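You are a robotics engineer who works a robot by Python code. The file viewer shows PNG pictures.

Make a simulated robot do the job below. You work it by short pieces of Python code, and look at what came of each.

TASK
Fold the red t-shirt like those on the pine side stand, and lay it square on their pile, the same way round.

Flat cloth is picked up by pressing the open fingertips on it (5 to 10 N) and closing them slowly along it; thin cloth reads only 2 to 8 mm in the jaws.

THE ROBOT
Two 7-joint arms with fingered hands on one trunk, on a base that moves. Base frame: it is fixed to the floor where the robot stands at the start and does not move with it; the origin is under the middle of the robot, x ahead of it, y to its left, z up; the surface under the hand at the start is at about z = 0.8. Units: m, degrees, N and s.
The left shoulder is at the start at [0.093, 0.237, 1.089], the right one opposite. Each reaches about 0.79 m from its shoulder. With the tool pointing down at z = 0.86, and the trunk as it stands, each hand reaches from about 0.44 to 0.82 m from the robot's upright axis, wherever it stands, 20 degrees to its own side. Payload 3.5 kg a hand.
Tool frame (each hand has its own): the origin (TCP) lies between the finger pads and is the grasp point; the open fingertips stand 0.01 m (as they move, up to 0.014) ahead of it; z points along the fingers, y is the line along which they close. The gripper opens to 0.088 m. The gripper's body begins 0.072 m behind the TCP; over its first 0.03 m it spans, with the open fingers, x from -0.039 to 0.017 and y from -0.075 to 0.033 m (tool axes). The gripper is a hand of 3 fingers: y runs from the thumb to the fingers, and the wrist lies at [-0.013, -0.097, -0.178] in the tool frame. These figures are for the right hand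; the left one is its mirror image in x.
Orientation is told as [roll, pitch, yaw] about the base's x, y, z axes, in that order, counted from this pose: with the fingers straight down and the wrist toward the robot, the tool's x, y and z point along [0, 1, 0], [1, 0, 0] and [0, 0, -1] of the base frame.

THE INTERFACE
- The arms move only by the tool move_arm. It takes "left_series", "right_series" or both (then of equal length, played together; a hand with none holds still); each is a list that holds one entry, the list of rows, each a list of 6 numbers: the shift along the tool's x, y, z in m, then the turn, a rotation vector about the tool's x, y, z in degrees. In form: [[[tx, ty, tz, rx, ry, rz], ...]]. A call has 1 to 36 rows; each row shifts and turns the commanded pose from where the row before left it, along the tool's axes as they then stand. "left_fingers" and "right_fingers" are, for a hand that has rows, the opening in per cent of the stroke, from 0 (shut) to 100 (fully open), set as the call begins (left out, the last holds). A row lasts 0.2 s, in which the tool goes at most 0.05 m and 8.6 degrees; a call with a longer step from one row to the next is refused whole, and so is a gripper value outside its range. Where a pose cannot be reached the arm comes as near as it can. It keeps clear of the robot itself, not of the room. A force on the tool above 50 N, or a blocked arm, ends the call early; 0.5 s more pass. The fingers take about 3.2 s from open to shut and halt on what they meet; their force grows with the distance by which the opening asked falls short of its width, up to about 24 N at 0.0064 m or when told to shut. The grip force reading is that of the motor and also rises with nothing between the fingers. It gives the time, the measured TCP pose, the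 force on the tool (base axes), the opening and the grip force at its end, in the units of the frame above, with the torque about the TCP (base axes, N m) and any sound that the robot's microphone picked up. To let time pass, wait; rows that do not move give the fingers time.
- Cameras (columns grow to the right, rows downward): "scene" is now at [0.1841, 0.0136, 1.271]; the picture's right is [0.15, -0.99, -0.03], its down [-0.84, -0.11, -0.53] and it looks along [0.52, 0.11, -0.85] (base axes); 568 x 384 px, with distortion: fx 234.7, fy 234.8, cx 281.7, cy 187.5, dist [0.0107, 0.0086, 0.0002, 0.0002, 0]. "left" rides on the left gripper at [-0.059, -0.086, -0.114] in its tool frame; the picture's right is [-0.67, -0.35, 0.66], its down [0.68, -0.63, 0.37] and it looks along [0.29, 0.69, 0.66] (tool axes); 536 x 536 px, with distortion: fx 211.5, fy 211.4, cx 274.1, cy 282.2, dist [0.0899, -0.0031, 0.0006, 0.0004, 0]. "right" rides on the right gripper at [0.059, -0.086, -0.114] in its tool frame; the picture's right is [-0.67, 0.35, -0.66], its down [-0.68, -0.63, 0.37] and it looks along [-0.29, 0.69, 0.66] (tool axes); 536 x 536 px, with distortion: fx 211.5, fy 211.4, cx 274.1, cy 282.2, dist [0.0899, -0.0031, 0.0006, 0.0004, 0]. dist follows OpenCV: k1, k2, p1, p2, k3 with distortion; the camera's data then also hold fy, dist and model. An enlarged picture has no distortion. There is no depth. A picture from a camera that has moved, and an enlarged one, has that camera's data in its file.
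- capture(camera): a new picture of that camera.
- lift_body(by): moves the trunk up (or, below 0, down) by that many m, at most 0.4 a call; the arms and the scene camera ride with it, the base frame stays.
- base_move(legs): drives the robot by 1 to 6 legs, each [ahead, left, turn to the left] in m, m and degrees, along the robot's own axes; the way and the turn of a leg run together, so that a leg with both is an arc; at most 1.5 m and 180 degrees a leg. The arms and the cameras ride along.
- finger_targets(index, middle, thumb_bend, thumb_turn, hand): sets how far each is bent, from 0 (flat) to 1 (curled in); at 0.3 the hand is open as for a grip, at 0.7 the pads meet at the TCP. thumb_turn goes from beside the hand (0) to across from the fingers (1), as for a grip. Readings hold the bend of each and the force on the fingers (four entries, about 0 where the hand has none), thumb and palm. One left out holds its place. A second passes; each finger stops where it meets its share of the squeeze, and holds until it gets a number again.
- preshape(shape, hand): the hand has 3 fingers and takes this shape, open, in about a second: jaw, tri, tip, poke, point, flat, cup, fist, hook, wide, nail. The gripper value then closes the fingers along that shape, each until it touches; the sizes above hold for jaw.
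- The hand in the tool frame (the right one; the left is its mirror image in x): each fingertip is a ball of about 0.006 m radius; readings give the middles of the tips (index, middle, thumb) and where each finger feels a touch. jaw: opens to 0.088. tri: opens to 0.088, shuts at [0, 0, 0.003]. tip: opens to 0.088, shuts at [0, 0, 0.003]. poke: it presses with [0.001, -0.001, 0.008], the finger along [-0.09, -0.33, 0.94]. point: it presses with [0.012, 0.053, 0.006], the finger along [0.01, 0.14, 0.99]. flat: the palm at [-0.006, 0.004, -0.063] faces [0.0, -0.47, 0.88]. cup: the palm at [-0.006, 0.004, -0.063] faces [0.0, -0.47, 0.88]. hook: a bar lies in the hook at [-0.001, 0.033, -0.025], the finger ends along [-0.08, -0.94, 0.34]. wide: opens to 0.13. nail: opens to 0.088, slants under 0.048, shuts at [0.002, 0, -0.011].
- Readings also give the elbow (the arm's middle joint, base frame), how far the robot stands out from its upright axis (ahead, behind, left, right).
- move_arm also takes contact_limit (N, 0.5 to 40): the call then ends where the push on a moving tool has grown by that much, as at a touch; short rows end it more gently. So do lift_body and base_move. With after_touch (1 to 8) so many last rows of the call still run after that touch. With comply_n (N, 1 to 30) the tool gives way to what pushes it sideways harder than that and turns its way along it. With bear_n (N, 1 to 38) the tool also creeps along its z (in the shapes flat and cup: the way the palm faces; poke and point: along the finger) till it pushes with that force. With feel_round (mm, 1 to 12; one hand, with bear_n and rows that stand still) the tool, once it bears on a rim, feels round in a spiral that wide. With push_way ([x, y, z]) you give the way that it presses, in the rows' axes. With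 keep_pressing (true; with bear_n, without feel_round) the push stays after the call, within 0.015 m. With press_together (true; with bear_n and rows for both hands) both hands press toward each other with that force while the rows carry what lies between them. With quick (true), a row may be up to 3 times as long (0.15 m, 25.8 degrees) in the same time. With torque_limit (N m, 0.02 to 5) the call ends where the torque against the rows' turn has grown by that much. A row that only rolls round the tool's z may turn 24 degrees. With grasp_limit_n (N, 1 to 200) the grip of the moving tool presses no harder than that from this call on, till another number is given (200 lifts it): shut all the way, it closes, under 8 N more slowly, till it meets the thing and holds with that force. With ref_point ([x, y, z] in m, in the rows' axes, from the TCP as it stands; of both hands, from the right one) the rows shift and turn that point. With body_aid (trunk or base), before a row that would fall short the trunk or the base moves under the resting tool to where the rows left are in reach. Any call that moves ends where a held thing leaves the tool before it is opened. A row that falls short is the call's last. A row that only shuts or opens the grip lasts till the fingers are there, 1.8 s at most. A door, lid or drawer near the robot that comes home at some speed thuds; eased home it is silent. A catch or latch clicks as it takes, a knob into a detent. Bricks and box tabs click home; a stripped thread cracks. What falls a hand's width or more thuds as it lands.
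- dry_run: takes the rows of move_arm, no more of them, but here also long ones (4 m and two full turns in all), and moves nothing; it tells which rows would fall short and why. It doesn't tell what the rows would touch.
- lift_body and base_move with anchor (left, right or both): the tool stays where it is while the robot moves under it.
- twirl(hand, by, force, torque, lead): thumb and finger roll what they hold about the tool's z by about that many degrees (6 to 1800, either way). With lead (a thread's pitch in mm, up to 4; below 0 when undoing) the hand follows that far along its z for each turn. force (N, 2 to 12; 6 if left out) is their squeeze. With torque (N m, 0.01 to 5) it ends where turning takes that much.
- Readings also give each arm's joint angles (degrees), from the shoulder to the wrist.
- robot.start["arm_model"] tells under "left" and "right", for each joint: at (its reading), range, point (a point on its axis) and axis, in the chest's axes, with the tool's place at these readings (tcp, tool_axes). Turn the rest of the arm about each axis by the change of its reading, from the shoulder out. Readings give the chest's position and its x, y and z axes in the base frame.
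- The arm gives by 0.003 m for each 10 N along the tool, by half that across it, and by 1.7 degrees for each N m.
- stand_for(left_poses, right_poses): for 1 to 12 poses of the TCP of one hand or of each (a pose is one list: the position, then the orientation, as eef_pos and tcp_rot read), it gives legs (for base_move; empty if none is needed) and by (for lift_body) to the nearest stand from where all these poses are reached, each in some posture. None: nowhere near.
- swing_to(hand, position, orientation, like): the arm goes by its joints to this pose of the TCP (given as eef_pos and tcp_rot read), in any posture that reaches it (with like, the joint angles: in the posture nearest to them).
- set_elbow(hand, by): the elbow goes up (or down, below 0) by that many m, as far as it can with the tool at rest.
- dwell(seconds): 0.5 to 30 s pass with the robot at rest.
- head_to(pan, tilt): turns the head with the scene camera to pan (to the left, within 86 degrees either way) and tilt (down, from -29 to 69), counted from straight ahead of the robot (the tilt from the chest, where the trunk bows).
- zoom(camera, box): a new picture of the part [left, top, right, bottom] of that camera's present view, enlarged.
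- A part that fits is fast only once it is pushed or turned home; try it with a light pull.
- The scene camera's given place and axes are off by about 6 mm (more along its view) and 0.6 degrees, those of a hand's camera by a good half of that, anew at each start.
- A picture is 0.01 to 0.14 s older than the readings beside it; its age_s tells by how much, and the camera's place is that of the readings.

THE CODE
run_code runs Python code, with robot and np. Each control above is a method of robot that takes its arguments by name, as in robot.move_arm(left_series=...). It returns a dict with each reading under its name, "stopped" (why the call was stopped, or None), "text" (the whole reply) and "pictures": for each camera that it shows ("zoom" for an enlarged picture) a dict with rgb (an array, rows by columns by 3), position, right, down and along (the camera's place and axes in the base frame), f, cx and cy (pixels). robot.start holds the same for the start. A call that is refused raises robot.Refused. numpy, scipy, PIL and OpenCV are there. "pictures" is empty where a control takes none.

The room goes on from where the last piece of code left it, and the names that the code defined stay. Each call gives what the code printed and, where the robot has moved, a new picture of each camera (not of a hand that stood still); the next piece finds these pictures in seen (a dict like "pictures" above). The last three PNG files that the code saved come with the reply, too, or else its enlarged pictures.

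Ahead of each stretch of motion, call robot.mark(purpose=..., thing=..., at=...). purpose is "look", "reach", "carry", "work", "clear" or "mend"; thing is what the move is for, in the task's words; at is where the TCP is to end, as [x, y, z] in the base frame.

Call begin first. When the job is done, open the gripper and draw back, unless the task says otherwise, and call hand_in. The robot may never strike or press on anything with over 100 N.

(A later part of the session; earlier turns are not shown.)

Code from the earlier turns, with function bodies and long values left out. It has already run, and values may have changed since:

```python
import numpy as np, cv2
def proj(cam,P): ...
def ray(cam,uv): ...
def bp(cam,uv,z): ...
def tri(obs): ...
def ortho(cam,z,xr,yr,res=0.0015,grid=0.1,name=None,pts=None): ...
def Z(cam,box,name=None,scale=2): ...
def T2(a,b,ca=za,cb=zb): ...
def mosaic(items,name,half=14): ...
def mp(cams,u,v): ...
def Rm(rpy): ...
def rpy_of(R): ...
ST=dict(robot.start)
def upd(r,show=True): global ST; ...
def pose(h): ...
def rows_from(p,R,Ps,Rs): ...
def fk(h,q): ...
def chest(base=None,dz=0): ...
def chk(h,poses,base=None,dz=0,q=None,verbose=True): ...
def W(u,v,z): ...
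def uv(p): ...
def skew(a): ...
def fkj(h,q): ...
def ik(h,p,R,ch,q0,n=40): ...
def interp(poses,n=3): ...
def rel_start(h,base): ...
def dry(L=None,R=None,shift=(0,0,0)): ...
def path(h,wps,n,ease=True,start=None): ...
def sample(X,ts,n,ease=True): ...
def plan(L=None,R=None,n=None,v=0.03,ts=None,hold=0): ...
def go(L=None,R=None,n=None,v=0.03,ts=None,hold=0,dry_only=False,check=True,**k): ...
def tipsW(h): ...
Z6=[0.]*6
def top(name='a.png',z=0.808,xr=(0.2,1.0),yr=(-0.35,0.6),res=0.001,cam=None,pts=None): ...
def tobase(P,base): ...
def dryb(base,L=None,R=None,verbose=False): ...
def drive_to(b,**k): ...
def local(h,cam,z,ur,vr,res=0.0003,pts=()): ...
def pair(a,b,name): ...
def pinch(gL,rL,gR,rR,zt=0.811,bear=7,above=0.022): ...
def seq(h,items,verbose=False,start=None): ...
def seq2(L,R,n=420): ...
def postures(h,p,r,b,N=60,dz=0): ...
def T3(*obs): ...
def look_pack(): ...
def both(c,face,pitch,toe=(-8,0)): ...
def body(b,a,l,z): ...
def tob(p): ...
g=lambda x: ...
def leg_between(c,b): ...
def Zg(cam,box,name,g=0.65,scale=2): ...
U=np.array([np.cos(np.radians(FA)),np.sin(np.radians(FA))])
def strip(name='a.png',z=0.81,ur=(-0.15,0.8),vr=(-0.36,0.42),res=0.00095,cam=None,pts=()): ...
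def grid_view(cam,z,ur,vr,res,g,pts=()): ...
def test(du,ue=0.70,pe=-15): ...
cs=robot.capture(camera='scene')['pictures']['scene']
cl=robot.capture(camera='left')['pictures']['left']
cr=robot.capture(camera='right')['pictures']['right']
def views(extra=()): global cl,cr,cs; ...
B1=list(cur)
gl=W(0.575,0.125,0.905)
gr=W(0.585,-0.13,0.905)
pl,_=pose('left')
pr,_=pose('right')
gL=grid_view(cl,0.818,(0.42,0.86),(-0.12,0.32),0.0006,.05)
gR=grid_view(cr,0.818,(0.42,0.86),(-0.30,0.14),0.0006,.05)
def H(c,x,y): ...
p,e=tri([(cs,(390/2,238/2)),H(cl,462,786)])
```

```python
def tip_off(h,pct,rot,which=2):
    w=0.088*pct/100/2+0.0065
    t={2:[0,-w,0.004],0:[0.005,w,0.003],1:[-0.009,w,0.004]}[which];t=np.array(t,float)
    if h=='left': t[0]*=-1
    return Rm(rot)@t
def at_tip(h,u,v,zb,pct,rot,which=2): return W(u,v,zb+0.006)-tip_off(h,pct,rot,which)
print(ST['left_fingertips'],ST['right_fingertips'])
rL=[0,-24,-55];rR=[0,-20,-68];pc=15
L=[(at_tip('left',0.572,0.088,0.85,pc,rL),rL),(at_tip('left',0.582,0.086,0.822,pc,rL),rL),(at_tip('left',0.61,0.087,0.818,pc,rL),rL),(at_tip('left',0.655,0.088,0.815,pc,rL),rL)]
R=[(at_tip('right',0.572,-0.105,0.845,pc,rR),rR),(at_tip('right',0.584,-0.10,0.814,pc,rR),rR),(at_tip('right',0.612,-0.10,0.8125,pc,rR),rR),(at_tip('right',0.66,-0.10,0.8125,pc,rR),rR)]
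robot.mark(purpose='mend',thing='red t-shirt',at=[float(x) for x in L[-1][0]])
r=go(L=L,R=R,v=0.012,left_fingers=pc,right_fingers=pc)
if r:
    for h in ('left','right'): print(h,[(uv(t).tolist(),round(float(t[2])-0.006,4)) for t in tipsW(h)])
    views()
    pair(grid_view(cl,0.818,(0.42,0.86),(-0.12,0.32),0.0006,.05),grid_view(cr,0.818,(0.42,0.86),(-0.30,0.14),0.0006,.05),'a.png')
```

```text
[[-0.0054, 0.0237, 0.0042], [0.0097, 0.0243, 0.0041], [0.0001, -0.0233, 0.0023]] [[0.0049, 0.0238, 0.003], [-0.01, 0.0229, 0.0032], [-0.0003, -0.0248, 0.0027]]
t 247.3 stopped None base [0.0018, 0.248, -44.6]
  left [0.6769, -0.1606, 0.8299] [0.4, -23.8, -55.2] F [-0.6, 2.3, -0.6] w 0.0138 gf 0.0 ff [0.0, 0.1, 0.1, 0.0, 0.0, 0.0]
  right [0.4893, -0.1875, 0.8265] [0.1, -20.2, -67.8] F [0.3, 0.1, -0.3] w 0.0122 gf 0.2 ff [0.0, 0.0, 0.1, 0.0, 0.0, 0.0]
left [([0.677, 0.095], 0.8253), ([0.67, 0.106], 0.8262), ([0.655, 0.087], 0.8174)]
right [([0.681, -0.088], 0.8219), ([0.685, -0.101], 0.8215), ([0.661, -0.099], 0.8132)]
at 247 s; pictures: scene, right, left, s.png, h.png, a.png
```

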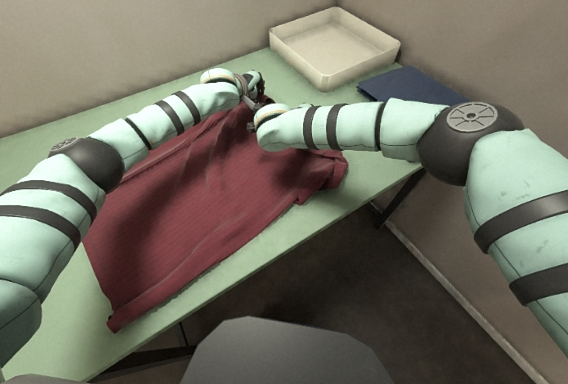

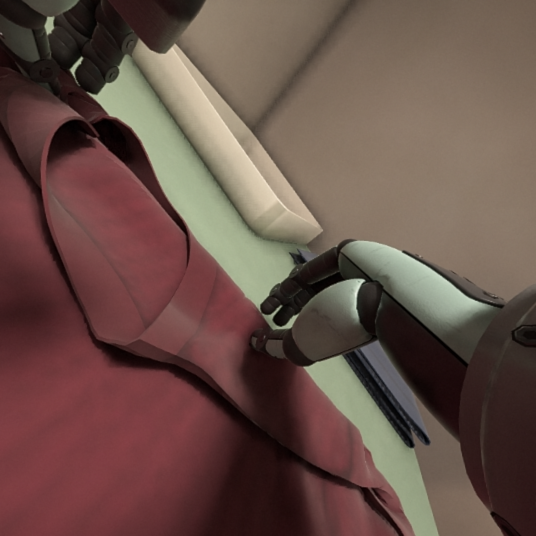

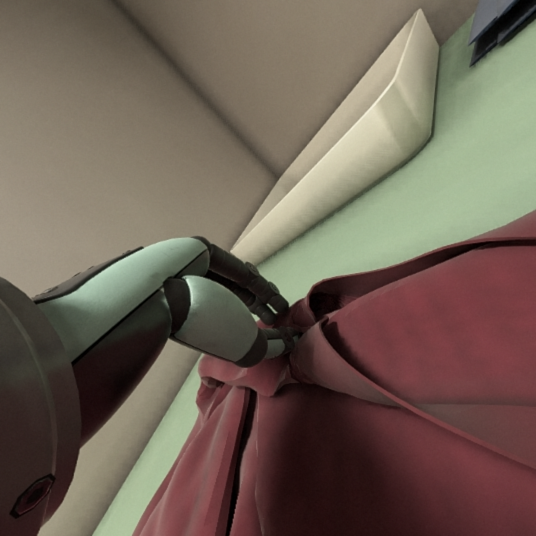

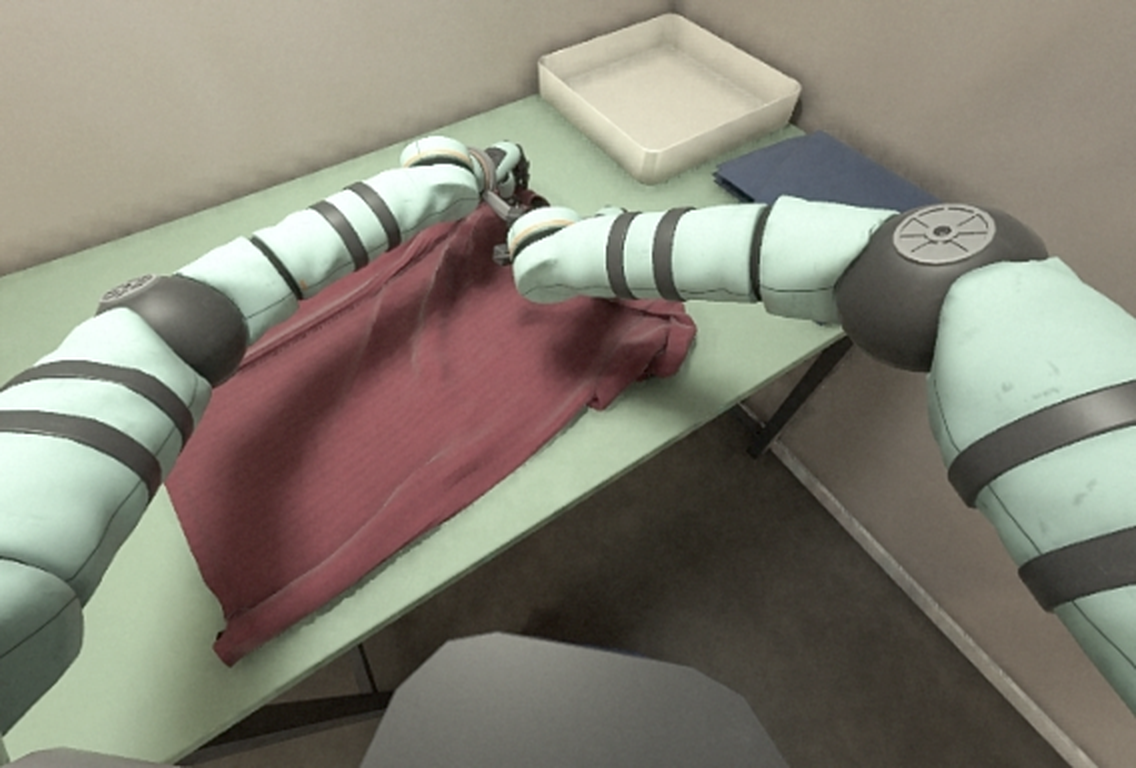

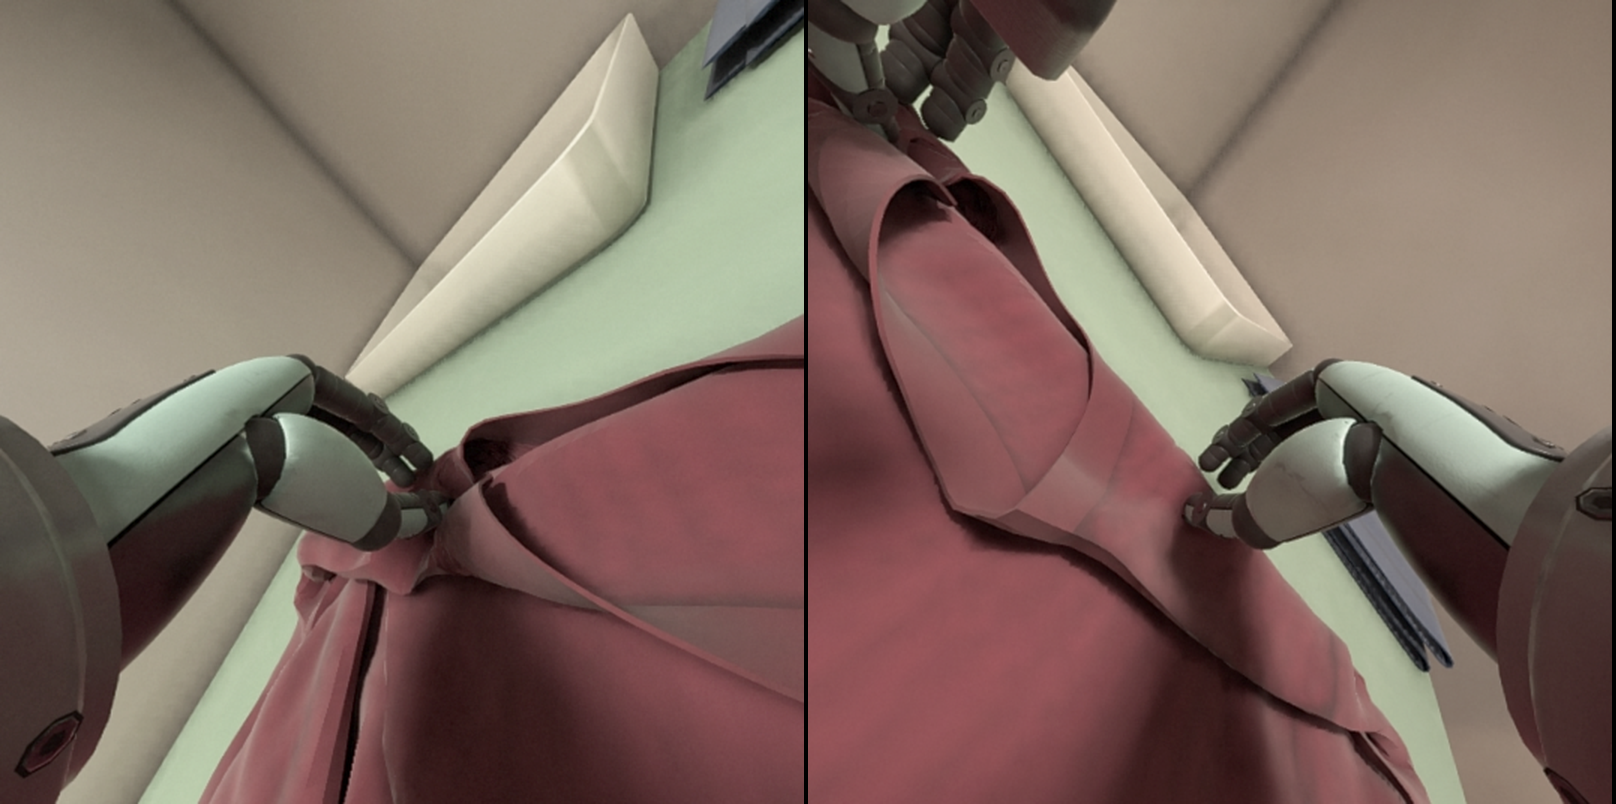

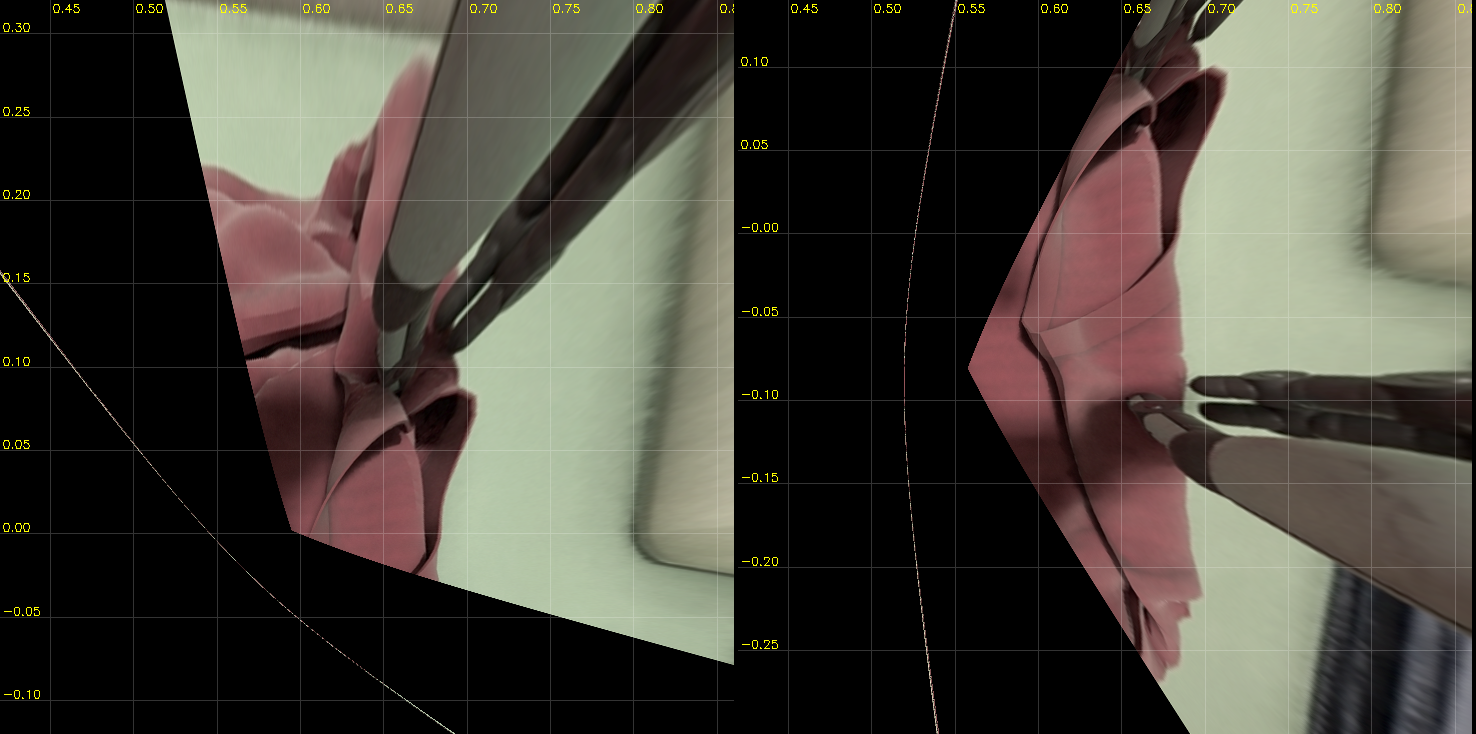

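```python
R=[(at_tip('right',0.645,-0.098,0.835,pc,rR),rR),(at_tip('right',0.598,-0.09,0.836,pc,rR),rR),(at_tip('right',0.588,-0.088,0.815,pc,rR),rR),(at_tip('right',0.597,-0.088,0.809,pc,rR),rR),(at_tip('right',0.625,-0.09,0.809,pc,rR),rR),(at_tip('right',0.668,-0.092,0.8105,pc,rR),rR)]
robot.mark(purpose='mend',thing='red t-shirt',at=[float(x) for x in R[-1][0]])
r=go(R=R,v=0.012)
if r:
    for h in ('left','right'): print(h,[(uv(t).tolist(),round(float(t[2])-0.006,4)) for t in tipsW(h)])
    views()
```

```text
t 251.3 stopped None base [0.0018, 0.248, -44.6]
  left [0.6771, -0.1601, 0.83] [0.3, -23.8, -55.1] F [-0.9, 1.2, -1.2] w 0.0138 gf 0.0 ff [0.0, 0.1, 0.1, 0.1, 0.0, 0.0]
  right [0.498, -0.1944, 0.8248] [0.1, -20.2, -68.4] F [-0.9, 0.1, -0.3] w 0.0122 gf 0.0 ff [0.1, 0.0, 0.0, 0.1, 0.0, 0.1]
left [([0.677, 0.096], 0.8254), ([0.67, 0.107], 0.8262), ([0.654, 0.088], 0.8175)]
right [([0.689, -0.081], 0.8202), ([0.693, -0.093], 0.8198), ([0.668, -0.091], 0.8115)]
at 251 s; pictures: scene, right, s.png, h.png
```

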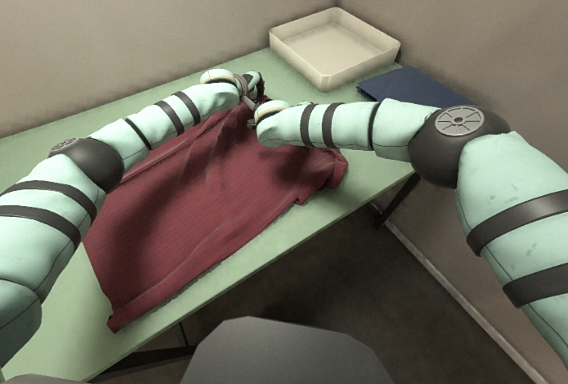

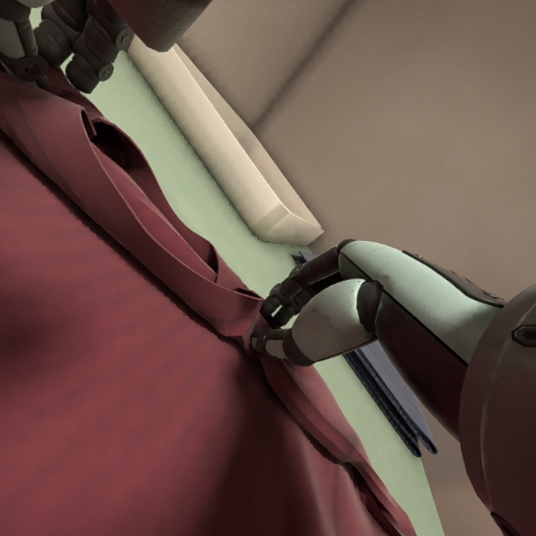

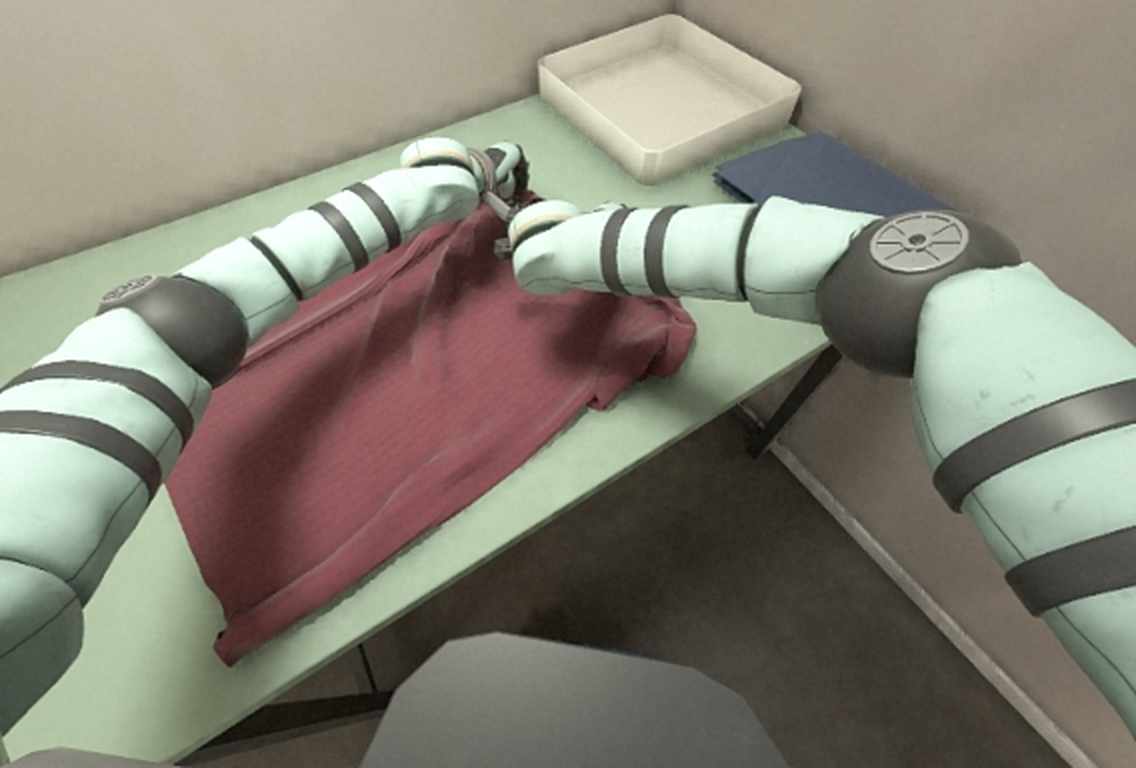

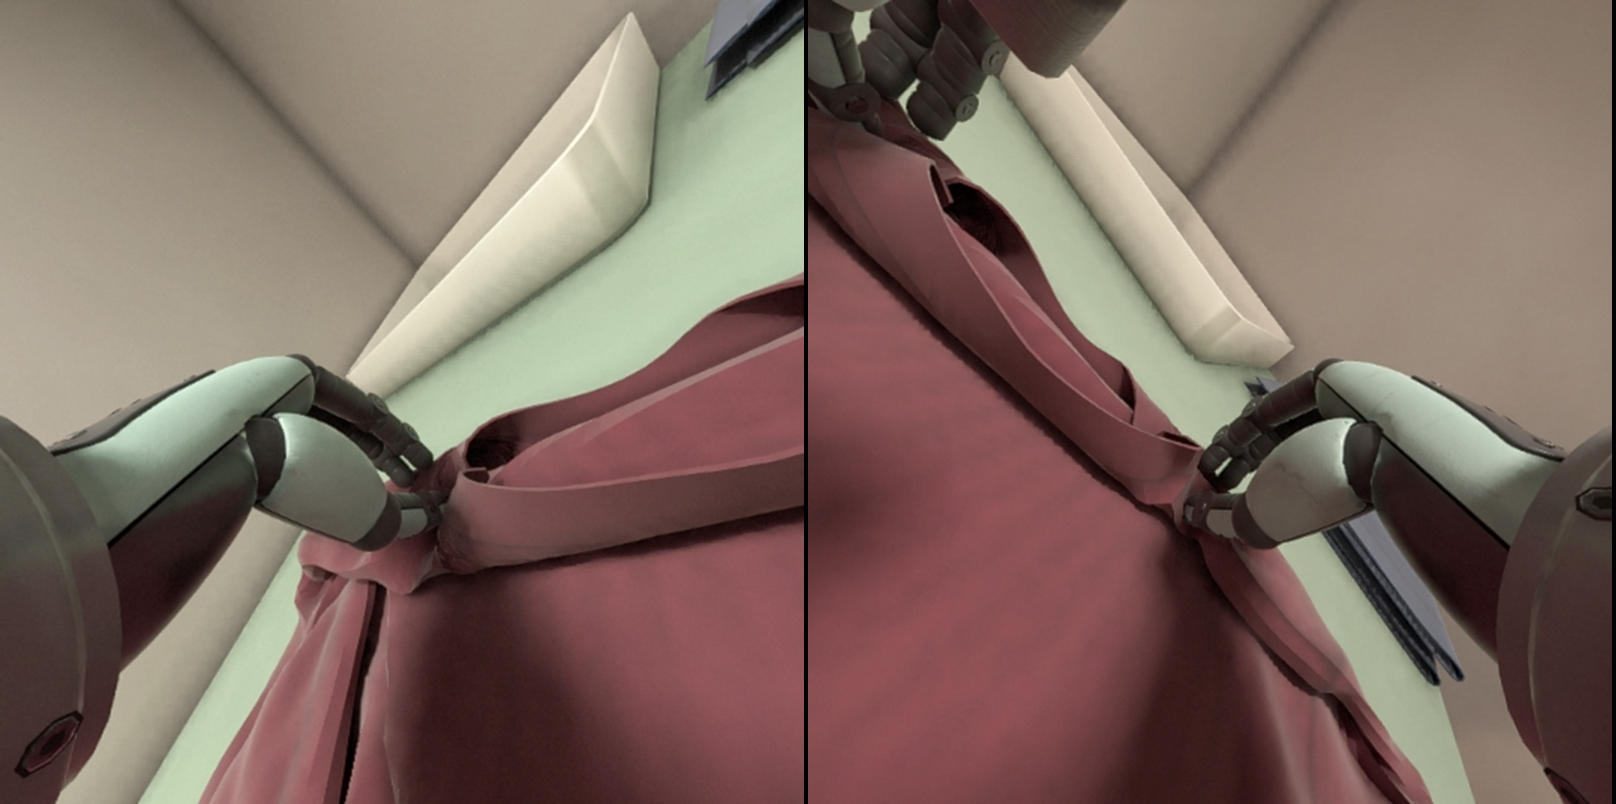

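```python
robot.mark(purpose='mend',thing='red t-shirt',at=[float(x) for x in at_tip('left',0.765,0.088,0.812,pc,rL)])
r=go(L=[(at_tip('left',0.678,0.088,0.8105,pc,rL),rL)],R=[(at_tip('right',0.688,-0.092,0.8095,pc,rR),rR)],v=0.012)
if r:
    cur=ST['robot x, y, heading'];r=drive_to([cur[0]+0.087*U[0],cur[1]+0.087*U[1],cur[2]])
    for h in ('left','right'): print(h,[(uv(t).tolist(),round(float(t[2])-0.006,4)) for t in tipsW(h)])
    views()
```

```text
t 252.4 stopped None base [0.0018, 0.248, -44.6]
  left [0.6796, -0.1845, 0.8259] [-0.1, -24.3, -55.0] F [-0.4, 1.2, 0.0] w 0.0131 gf 0.1 ff [0.0, 0.0, 0.0, 0.1, 0.0, 0.0]
  right [0.4992, -0.214, 0.8242] [-0.3, -19.7, -67.7] F [0.3, 0.1, -0.8] w 0.0122 gf 0.1 ff [0.0, 0.0, 0.1, 0.0, 0.0, 0.0]
leg [ 0.067 -0.055  0.   ]
t 257.7 stopped None base [0.0108, 0.163, -44.4]
  left [0.6877, -0.2706, 0.8248] [-0.1, -24.2, -55.1] F [-0.1, 1.3, -0.1] w 0.0126 gf 0.0 ff [0.1, 0.0, 0.1, 0.1, 0.1, 0.0]
  right [0.5076, -0.2998, 0.8225] [0.0, -19.6, -67.8] F [0.0, 0.8, -0.1] w 0.0122 gf 0.1 ff [0.0, 0.0, 0.0, 0.1, 0.0, 0.1]
left [([0.788, 0.095], 0.8203), ([0.781, 0.106], 0.8211), ([0.765, 0.088], 0.8112)]
right [([0.795, -0.082], 0.8178), ([0.799, -0.095], 0.8174), ([0.774, -0.093], 0.8093)]
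at 258 s; pictures: scene, right, left, s.png, h.png
```

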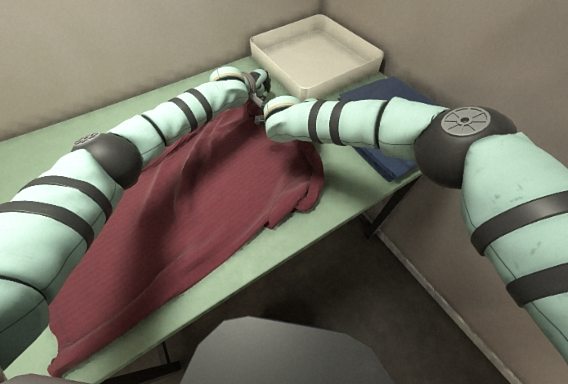

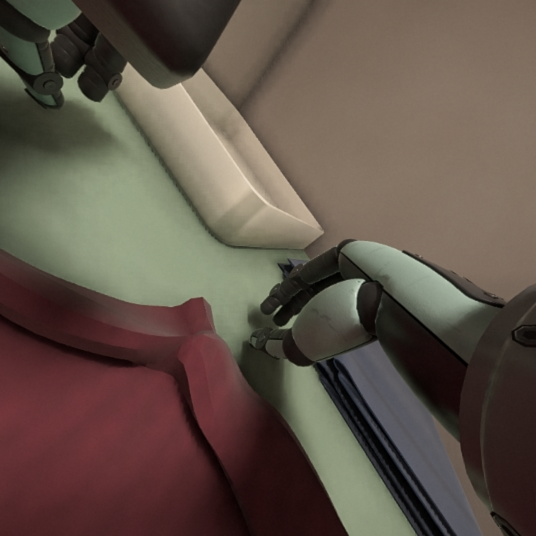

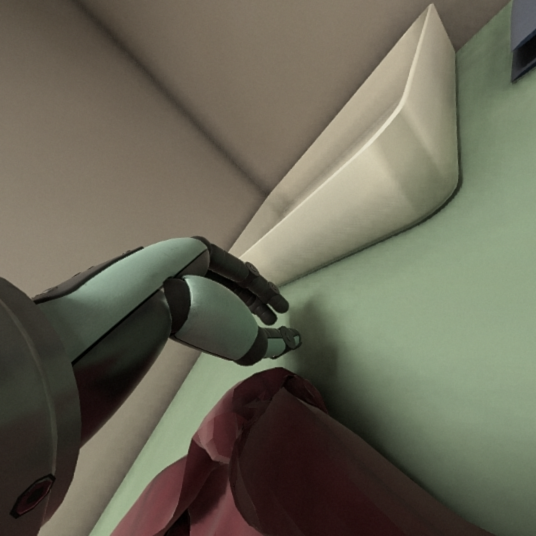

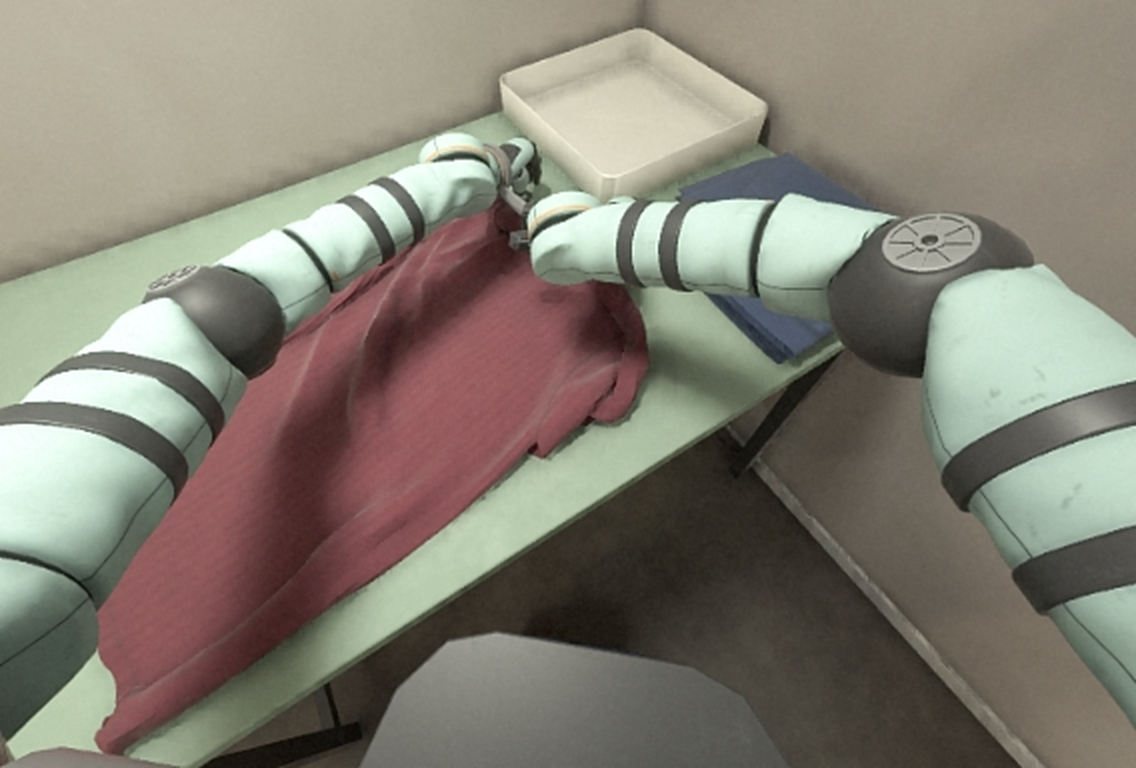

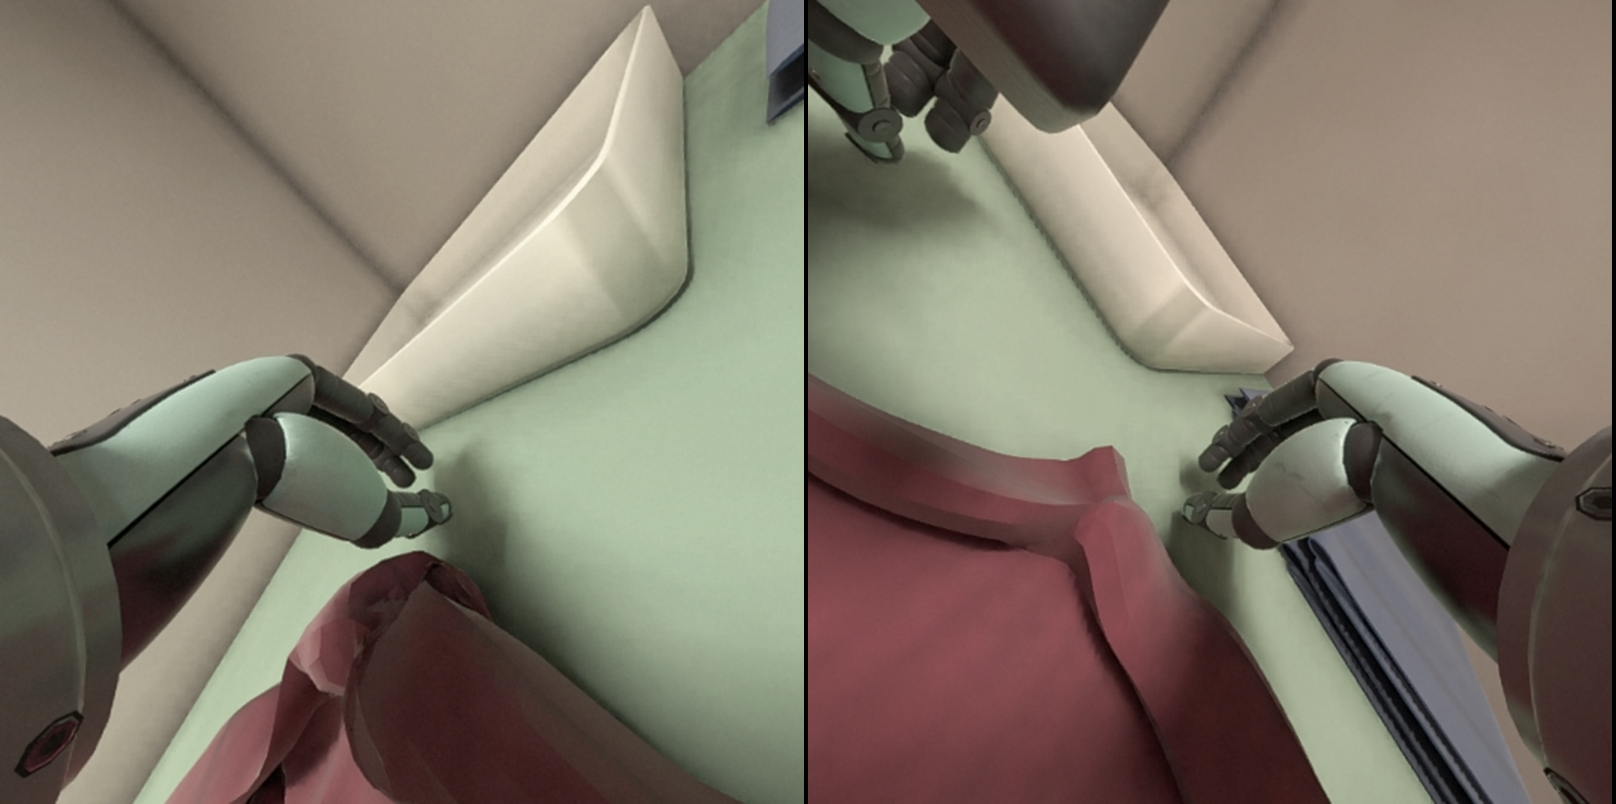

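```python
gl=W(0.70,0.125,0.895);gr=W(0.72,-0.115,0.895)
robot.mark(purpose='reach',thing='red t-shirt',at=[float(x) for x in gl])
pl,_=pose('left');pr,_=pose('right')
cl0,cr0=cl,cr
r=go(L=[(pl+[0,0.008,0.045],rL),(gl,[0,-16,-55])],R=[(pr+[0,0.008,0.045],rR),(gr,[0,-10,-66])],v=0.02,left_fingers=45,right_fingers=45)
views()
pair(grid_view(cl,0.82,(0.45,0.86),(-0.12,0.32),0.0006,.05),grid_view(cr,0.82,(0.45,0.86),(-0.30,0.14),0.0006,.05),'a.png')
```

```text
t 260.3 stopped None base [0.0108, 0.163, -44.4]
  left [0.7117, -0.1923, 0.8957] [-0.2, -16.1, -54.9] F [-0.5, 0.4, -0.8] w 0.0389 gf 0.0 ff [0.0, 0.0, 0.0, 0.0, 0.0, 0.1]
  right [0.4749, -0.2368, 0.8959] [0.0, -10.2, -66.0] F [-1.0, -0.2, 0.3] w 0.0389 gf 0.0 ff [0.1, 0.0, 0.0, 0.0, 0.1, 0.1]
at 260 s; pictures: scene, right, left, s.png, h.png, a.png
```

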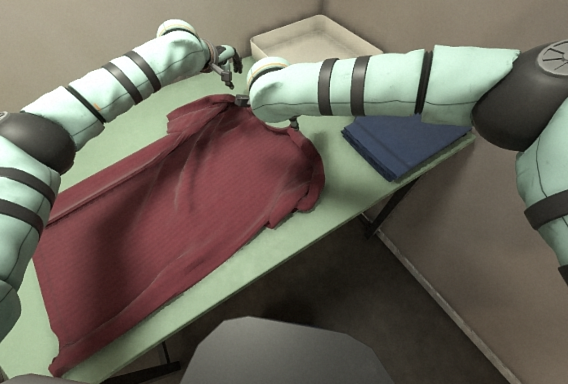

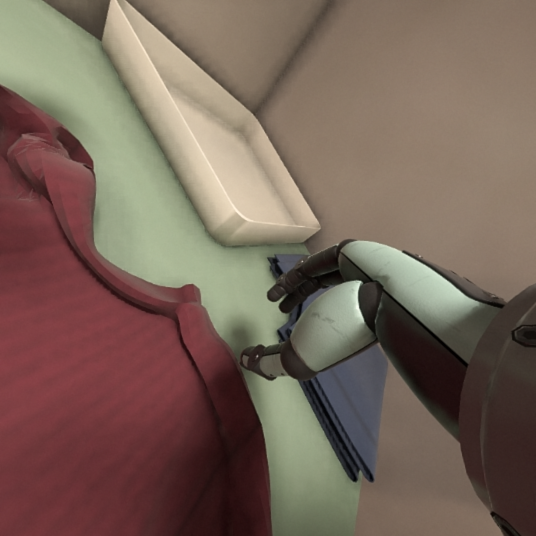

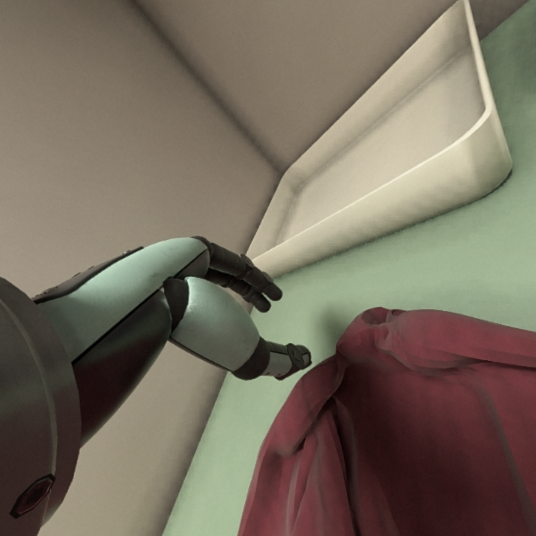

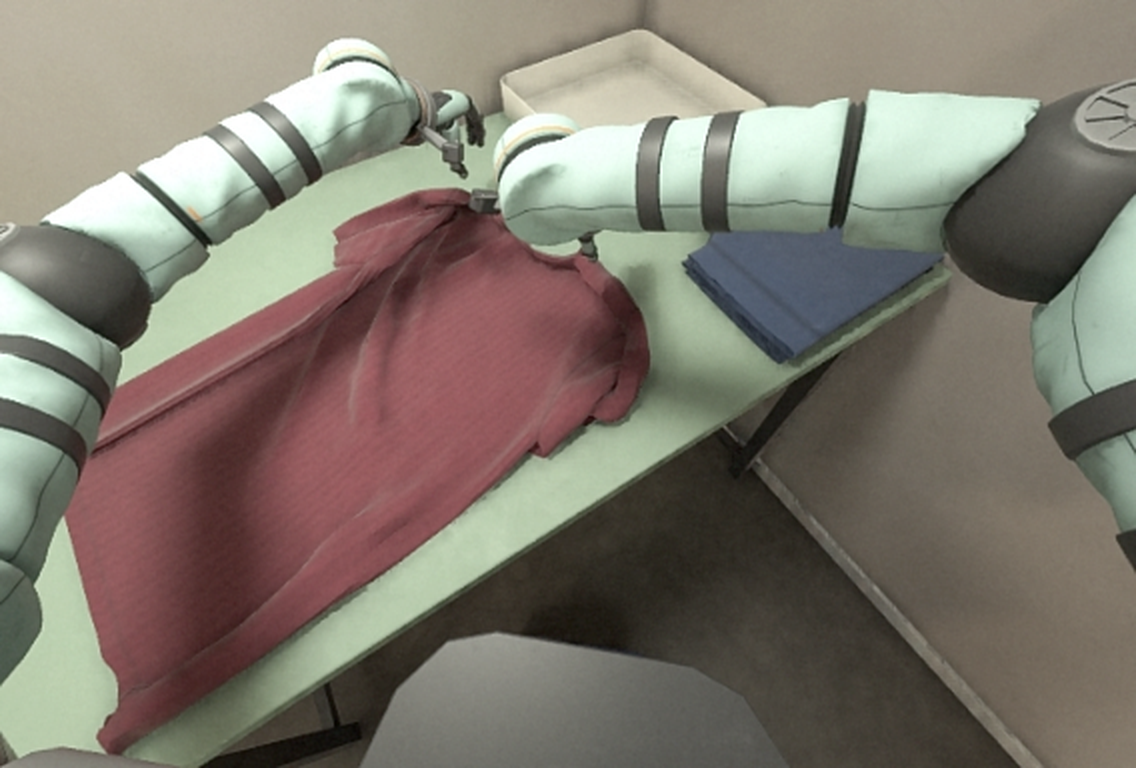

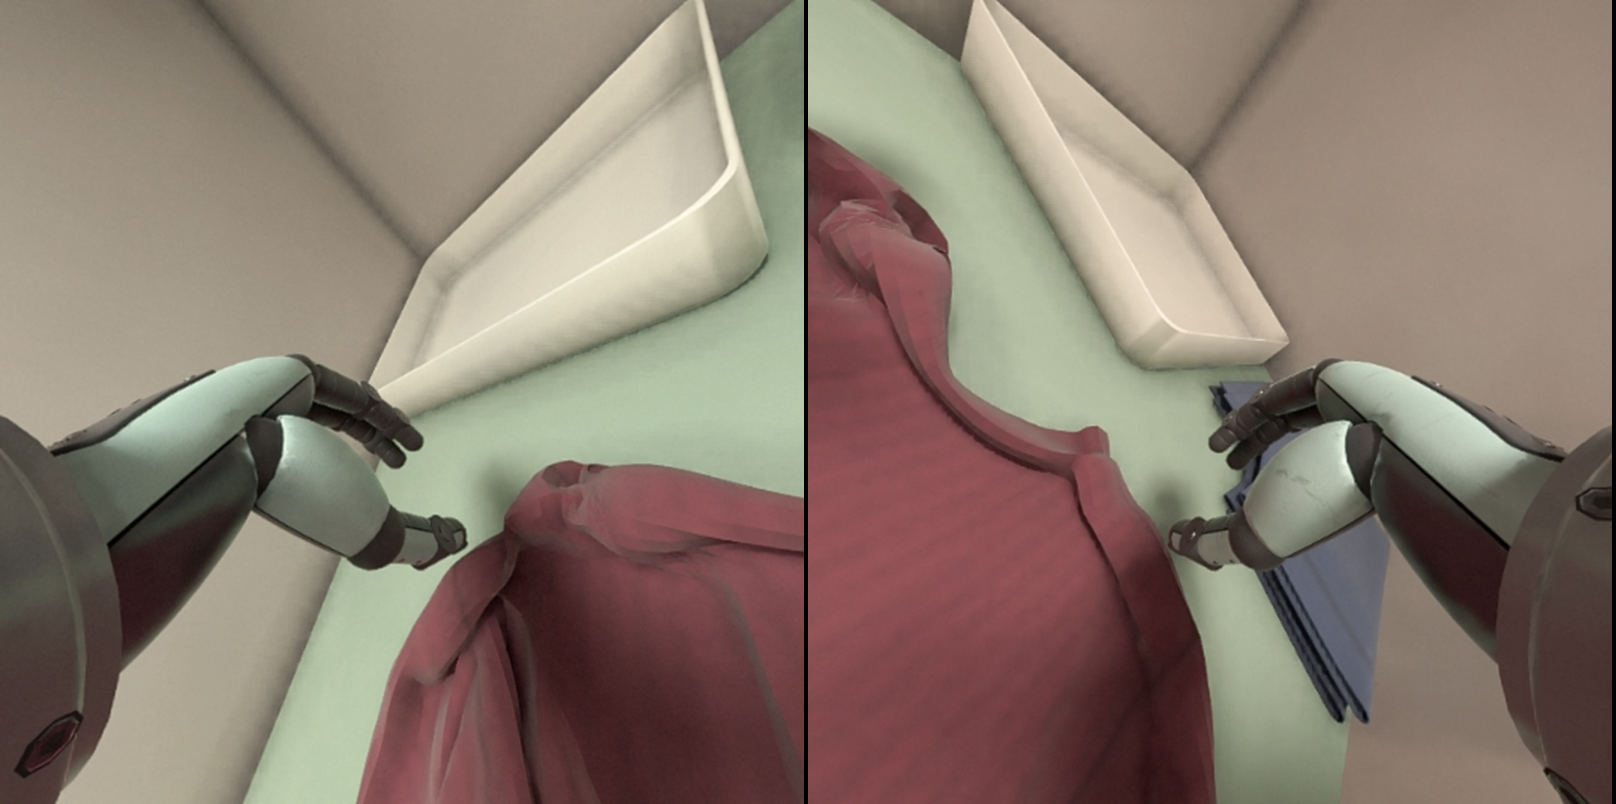

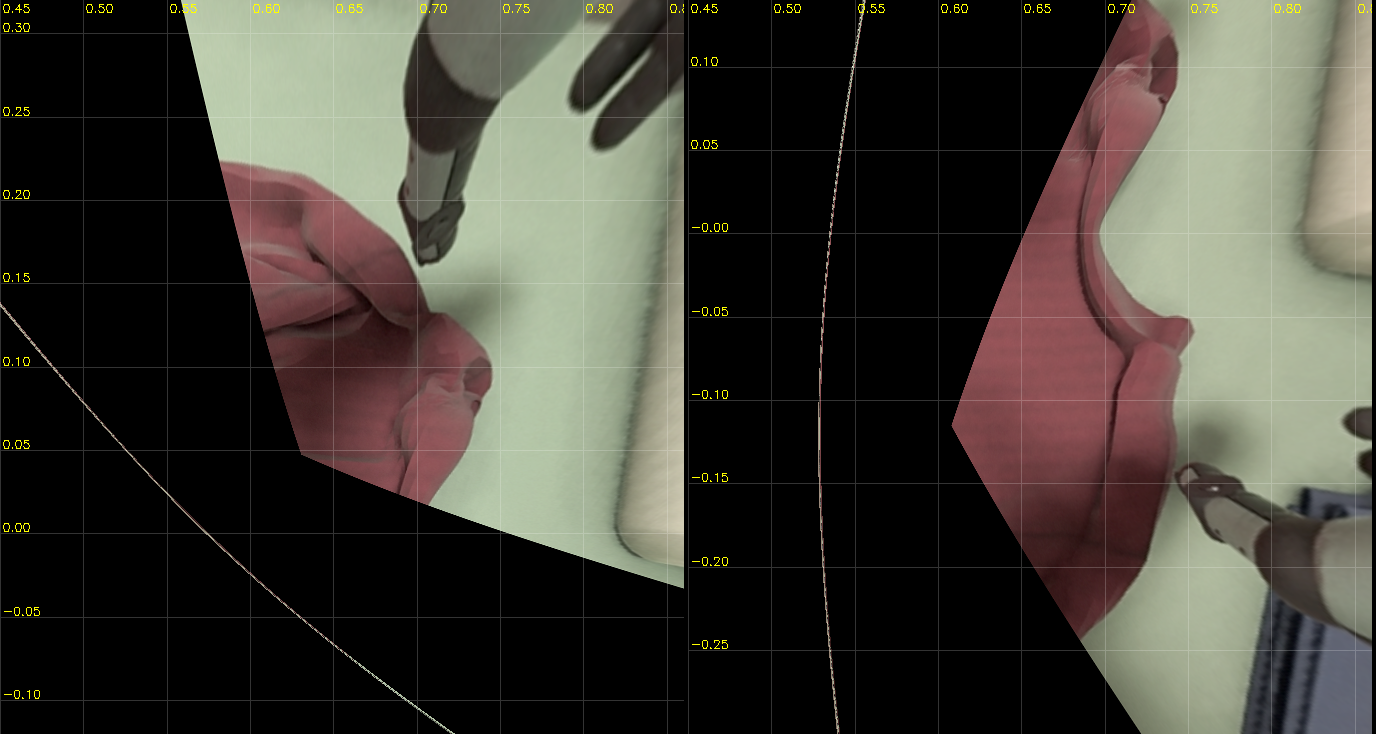

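```python
za=Zg('right',[110,240,290,420],'z1.png',g=0.55,scale=2)
zb=Zg('left',[290,260,490,460],'z2.png',g=0.55,scale=2)
zc=Zg('right',[0,70,160,230],'z3.png',g=0.55,scale=2)
```

```text
at 260 s; pictures: z1.png, z2.png, z3.png
```

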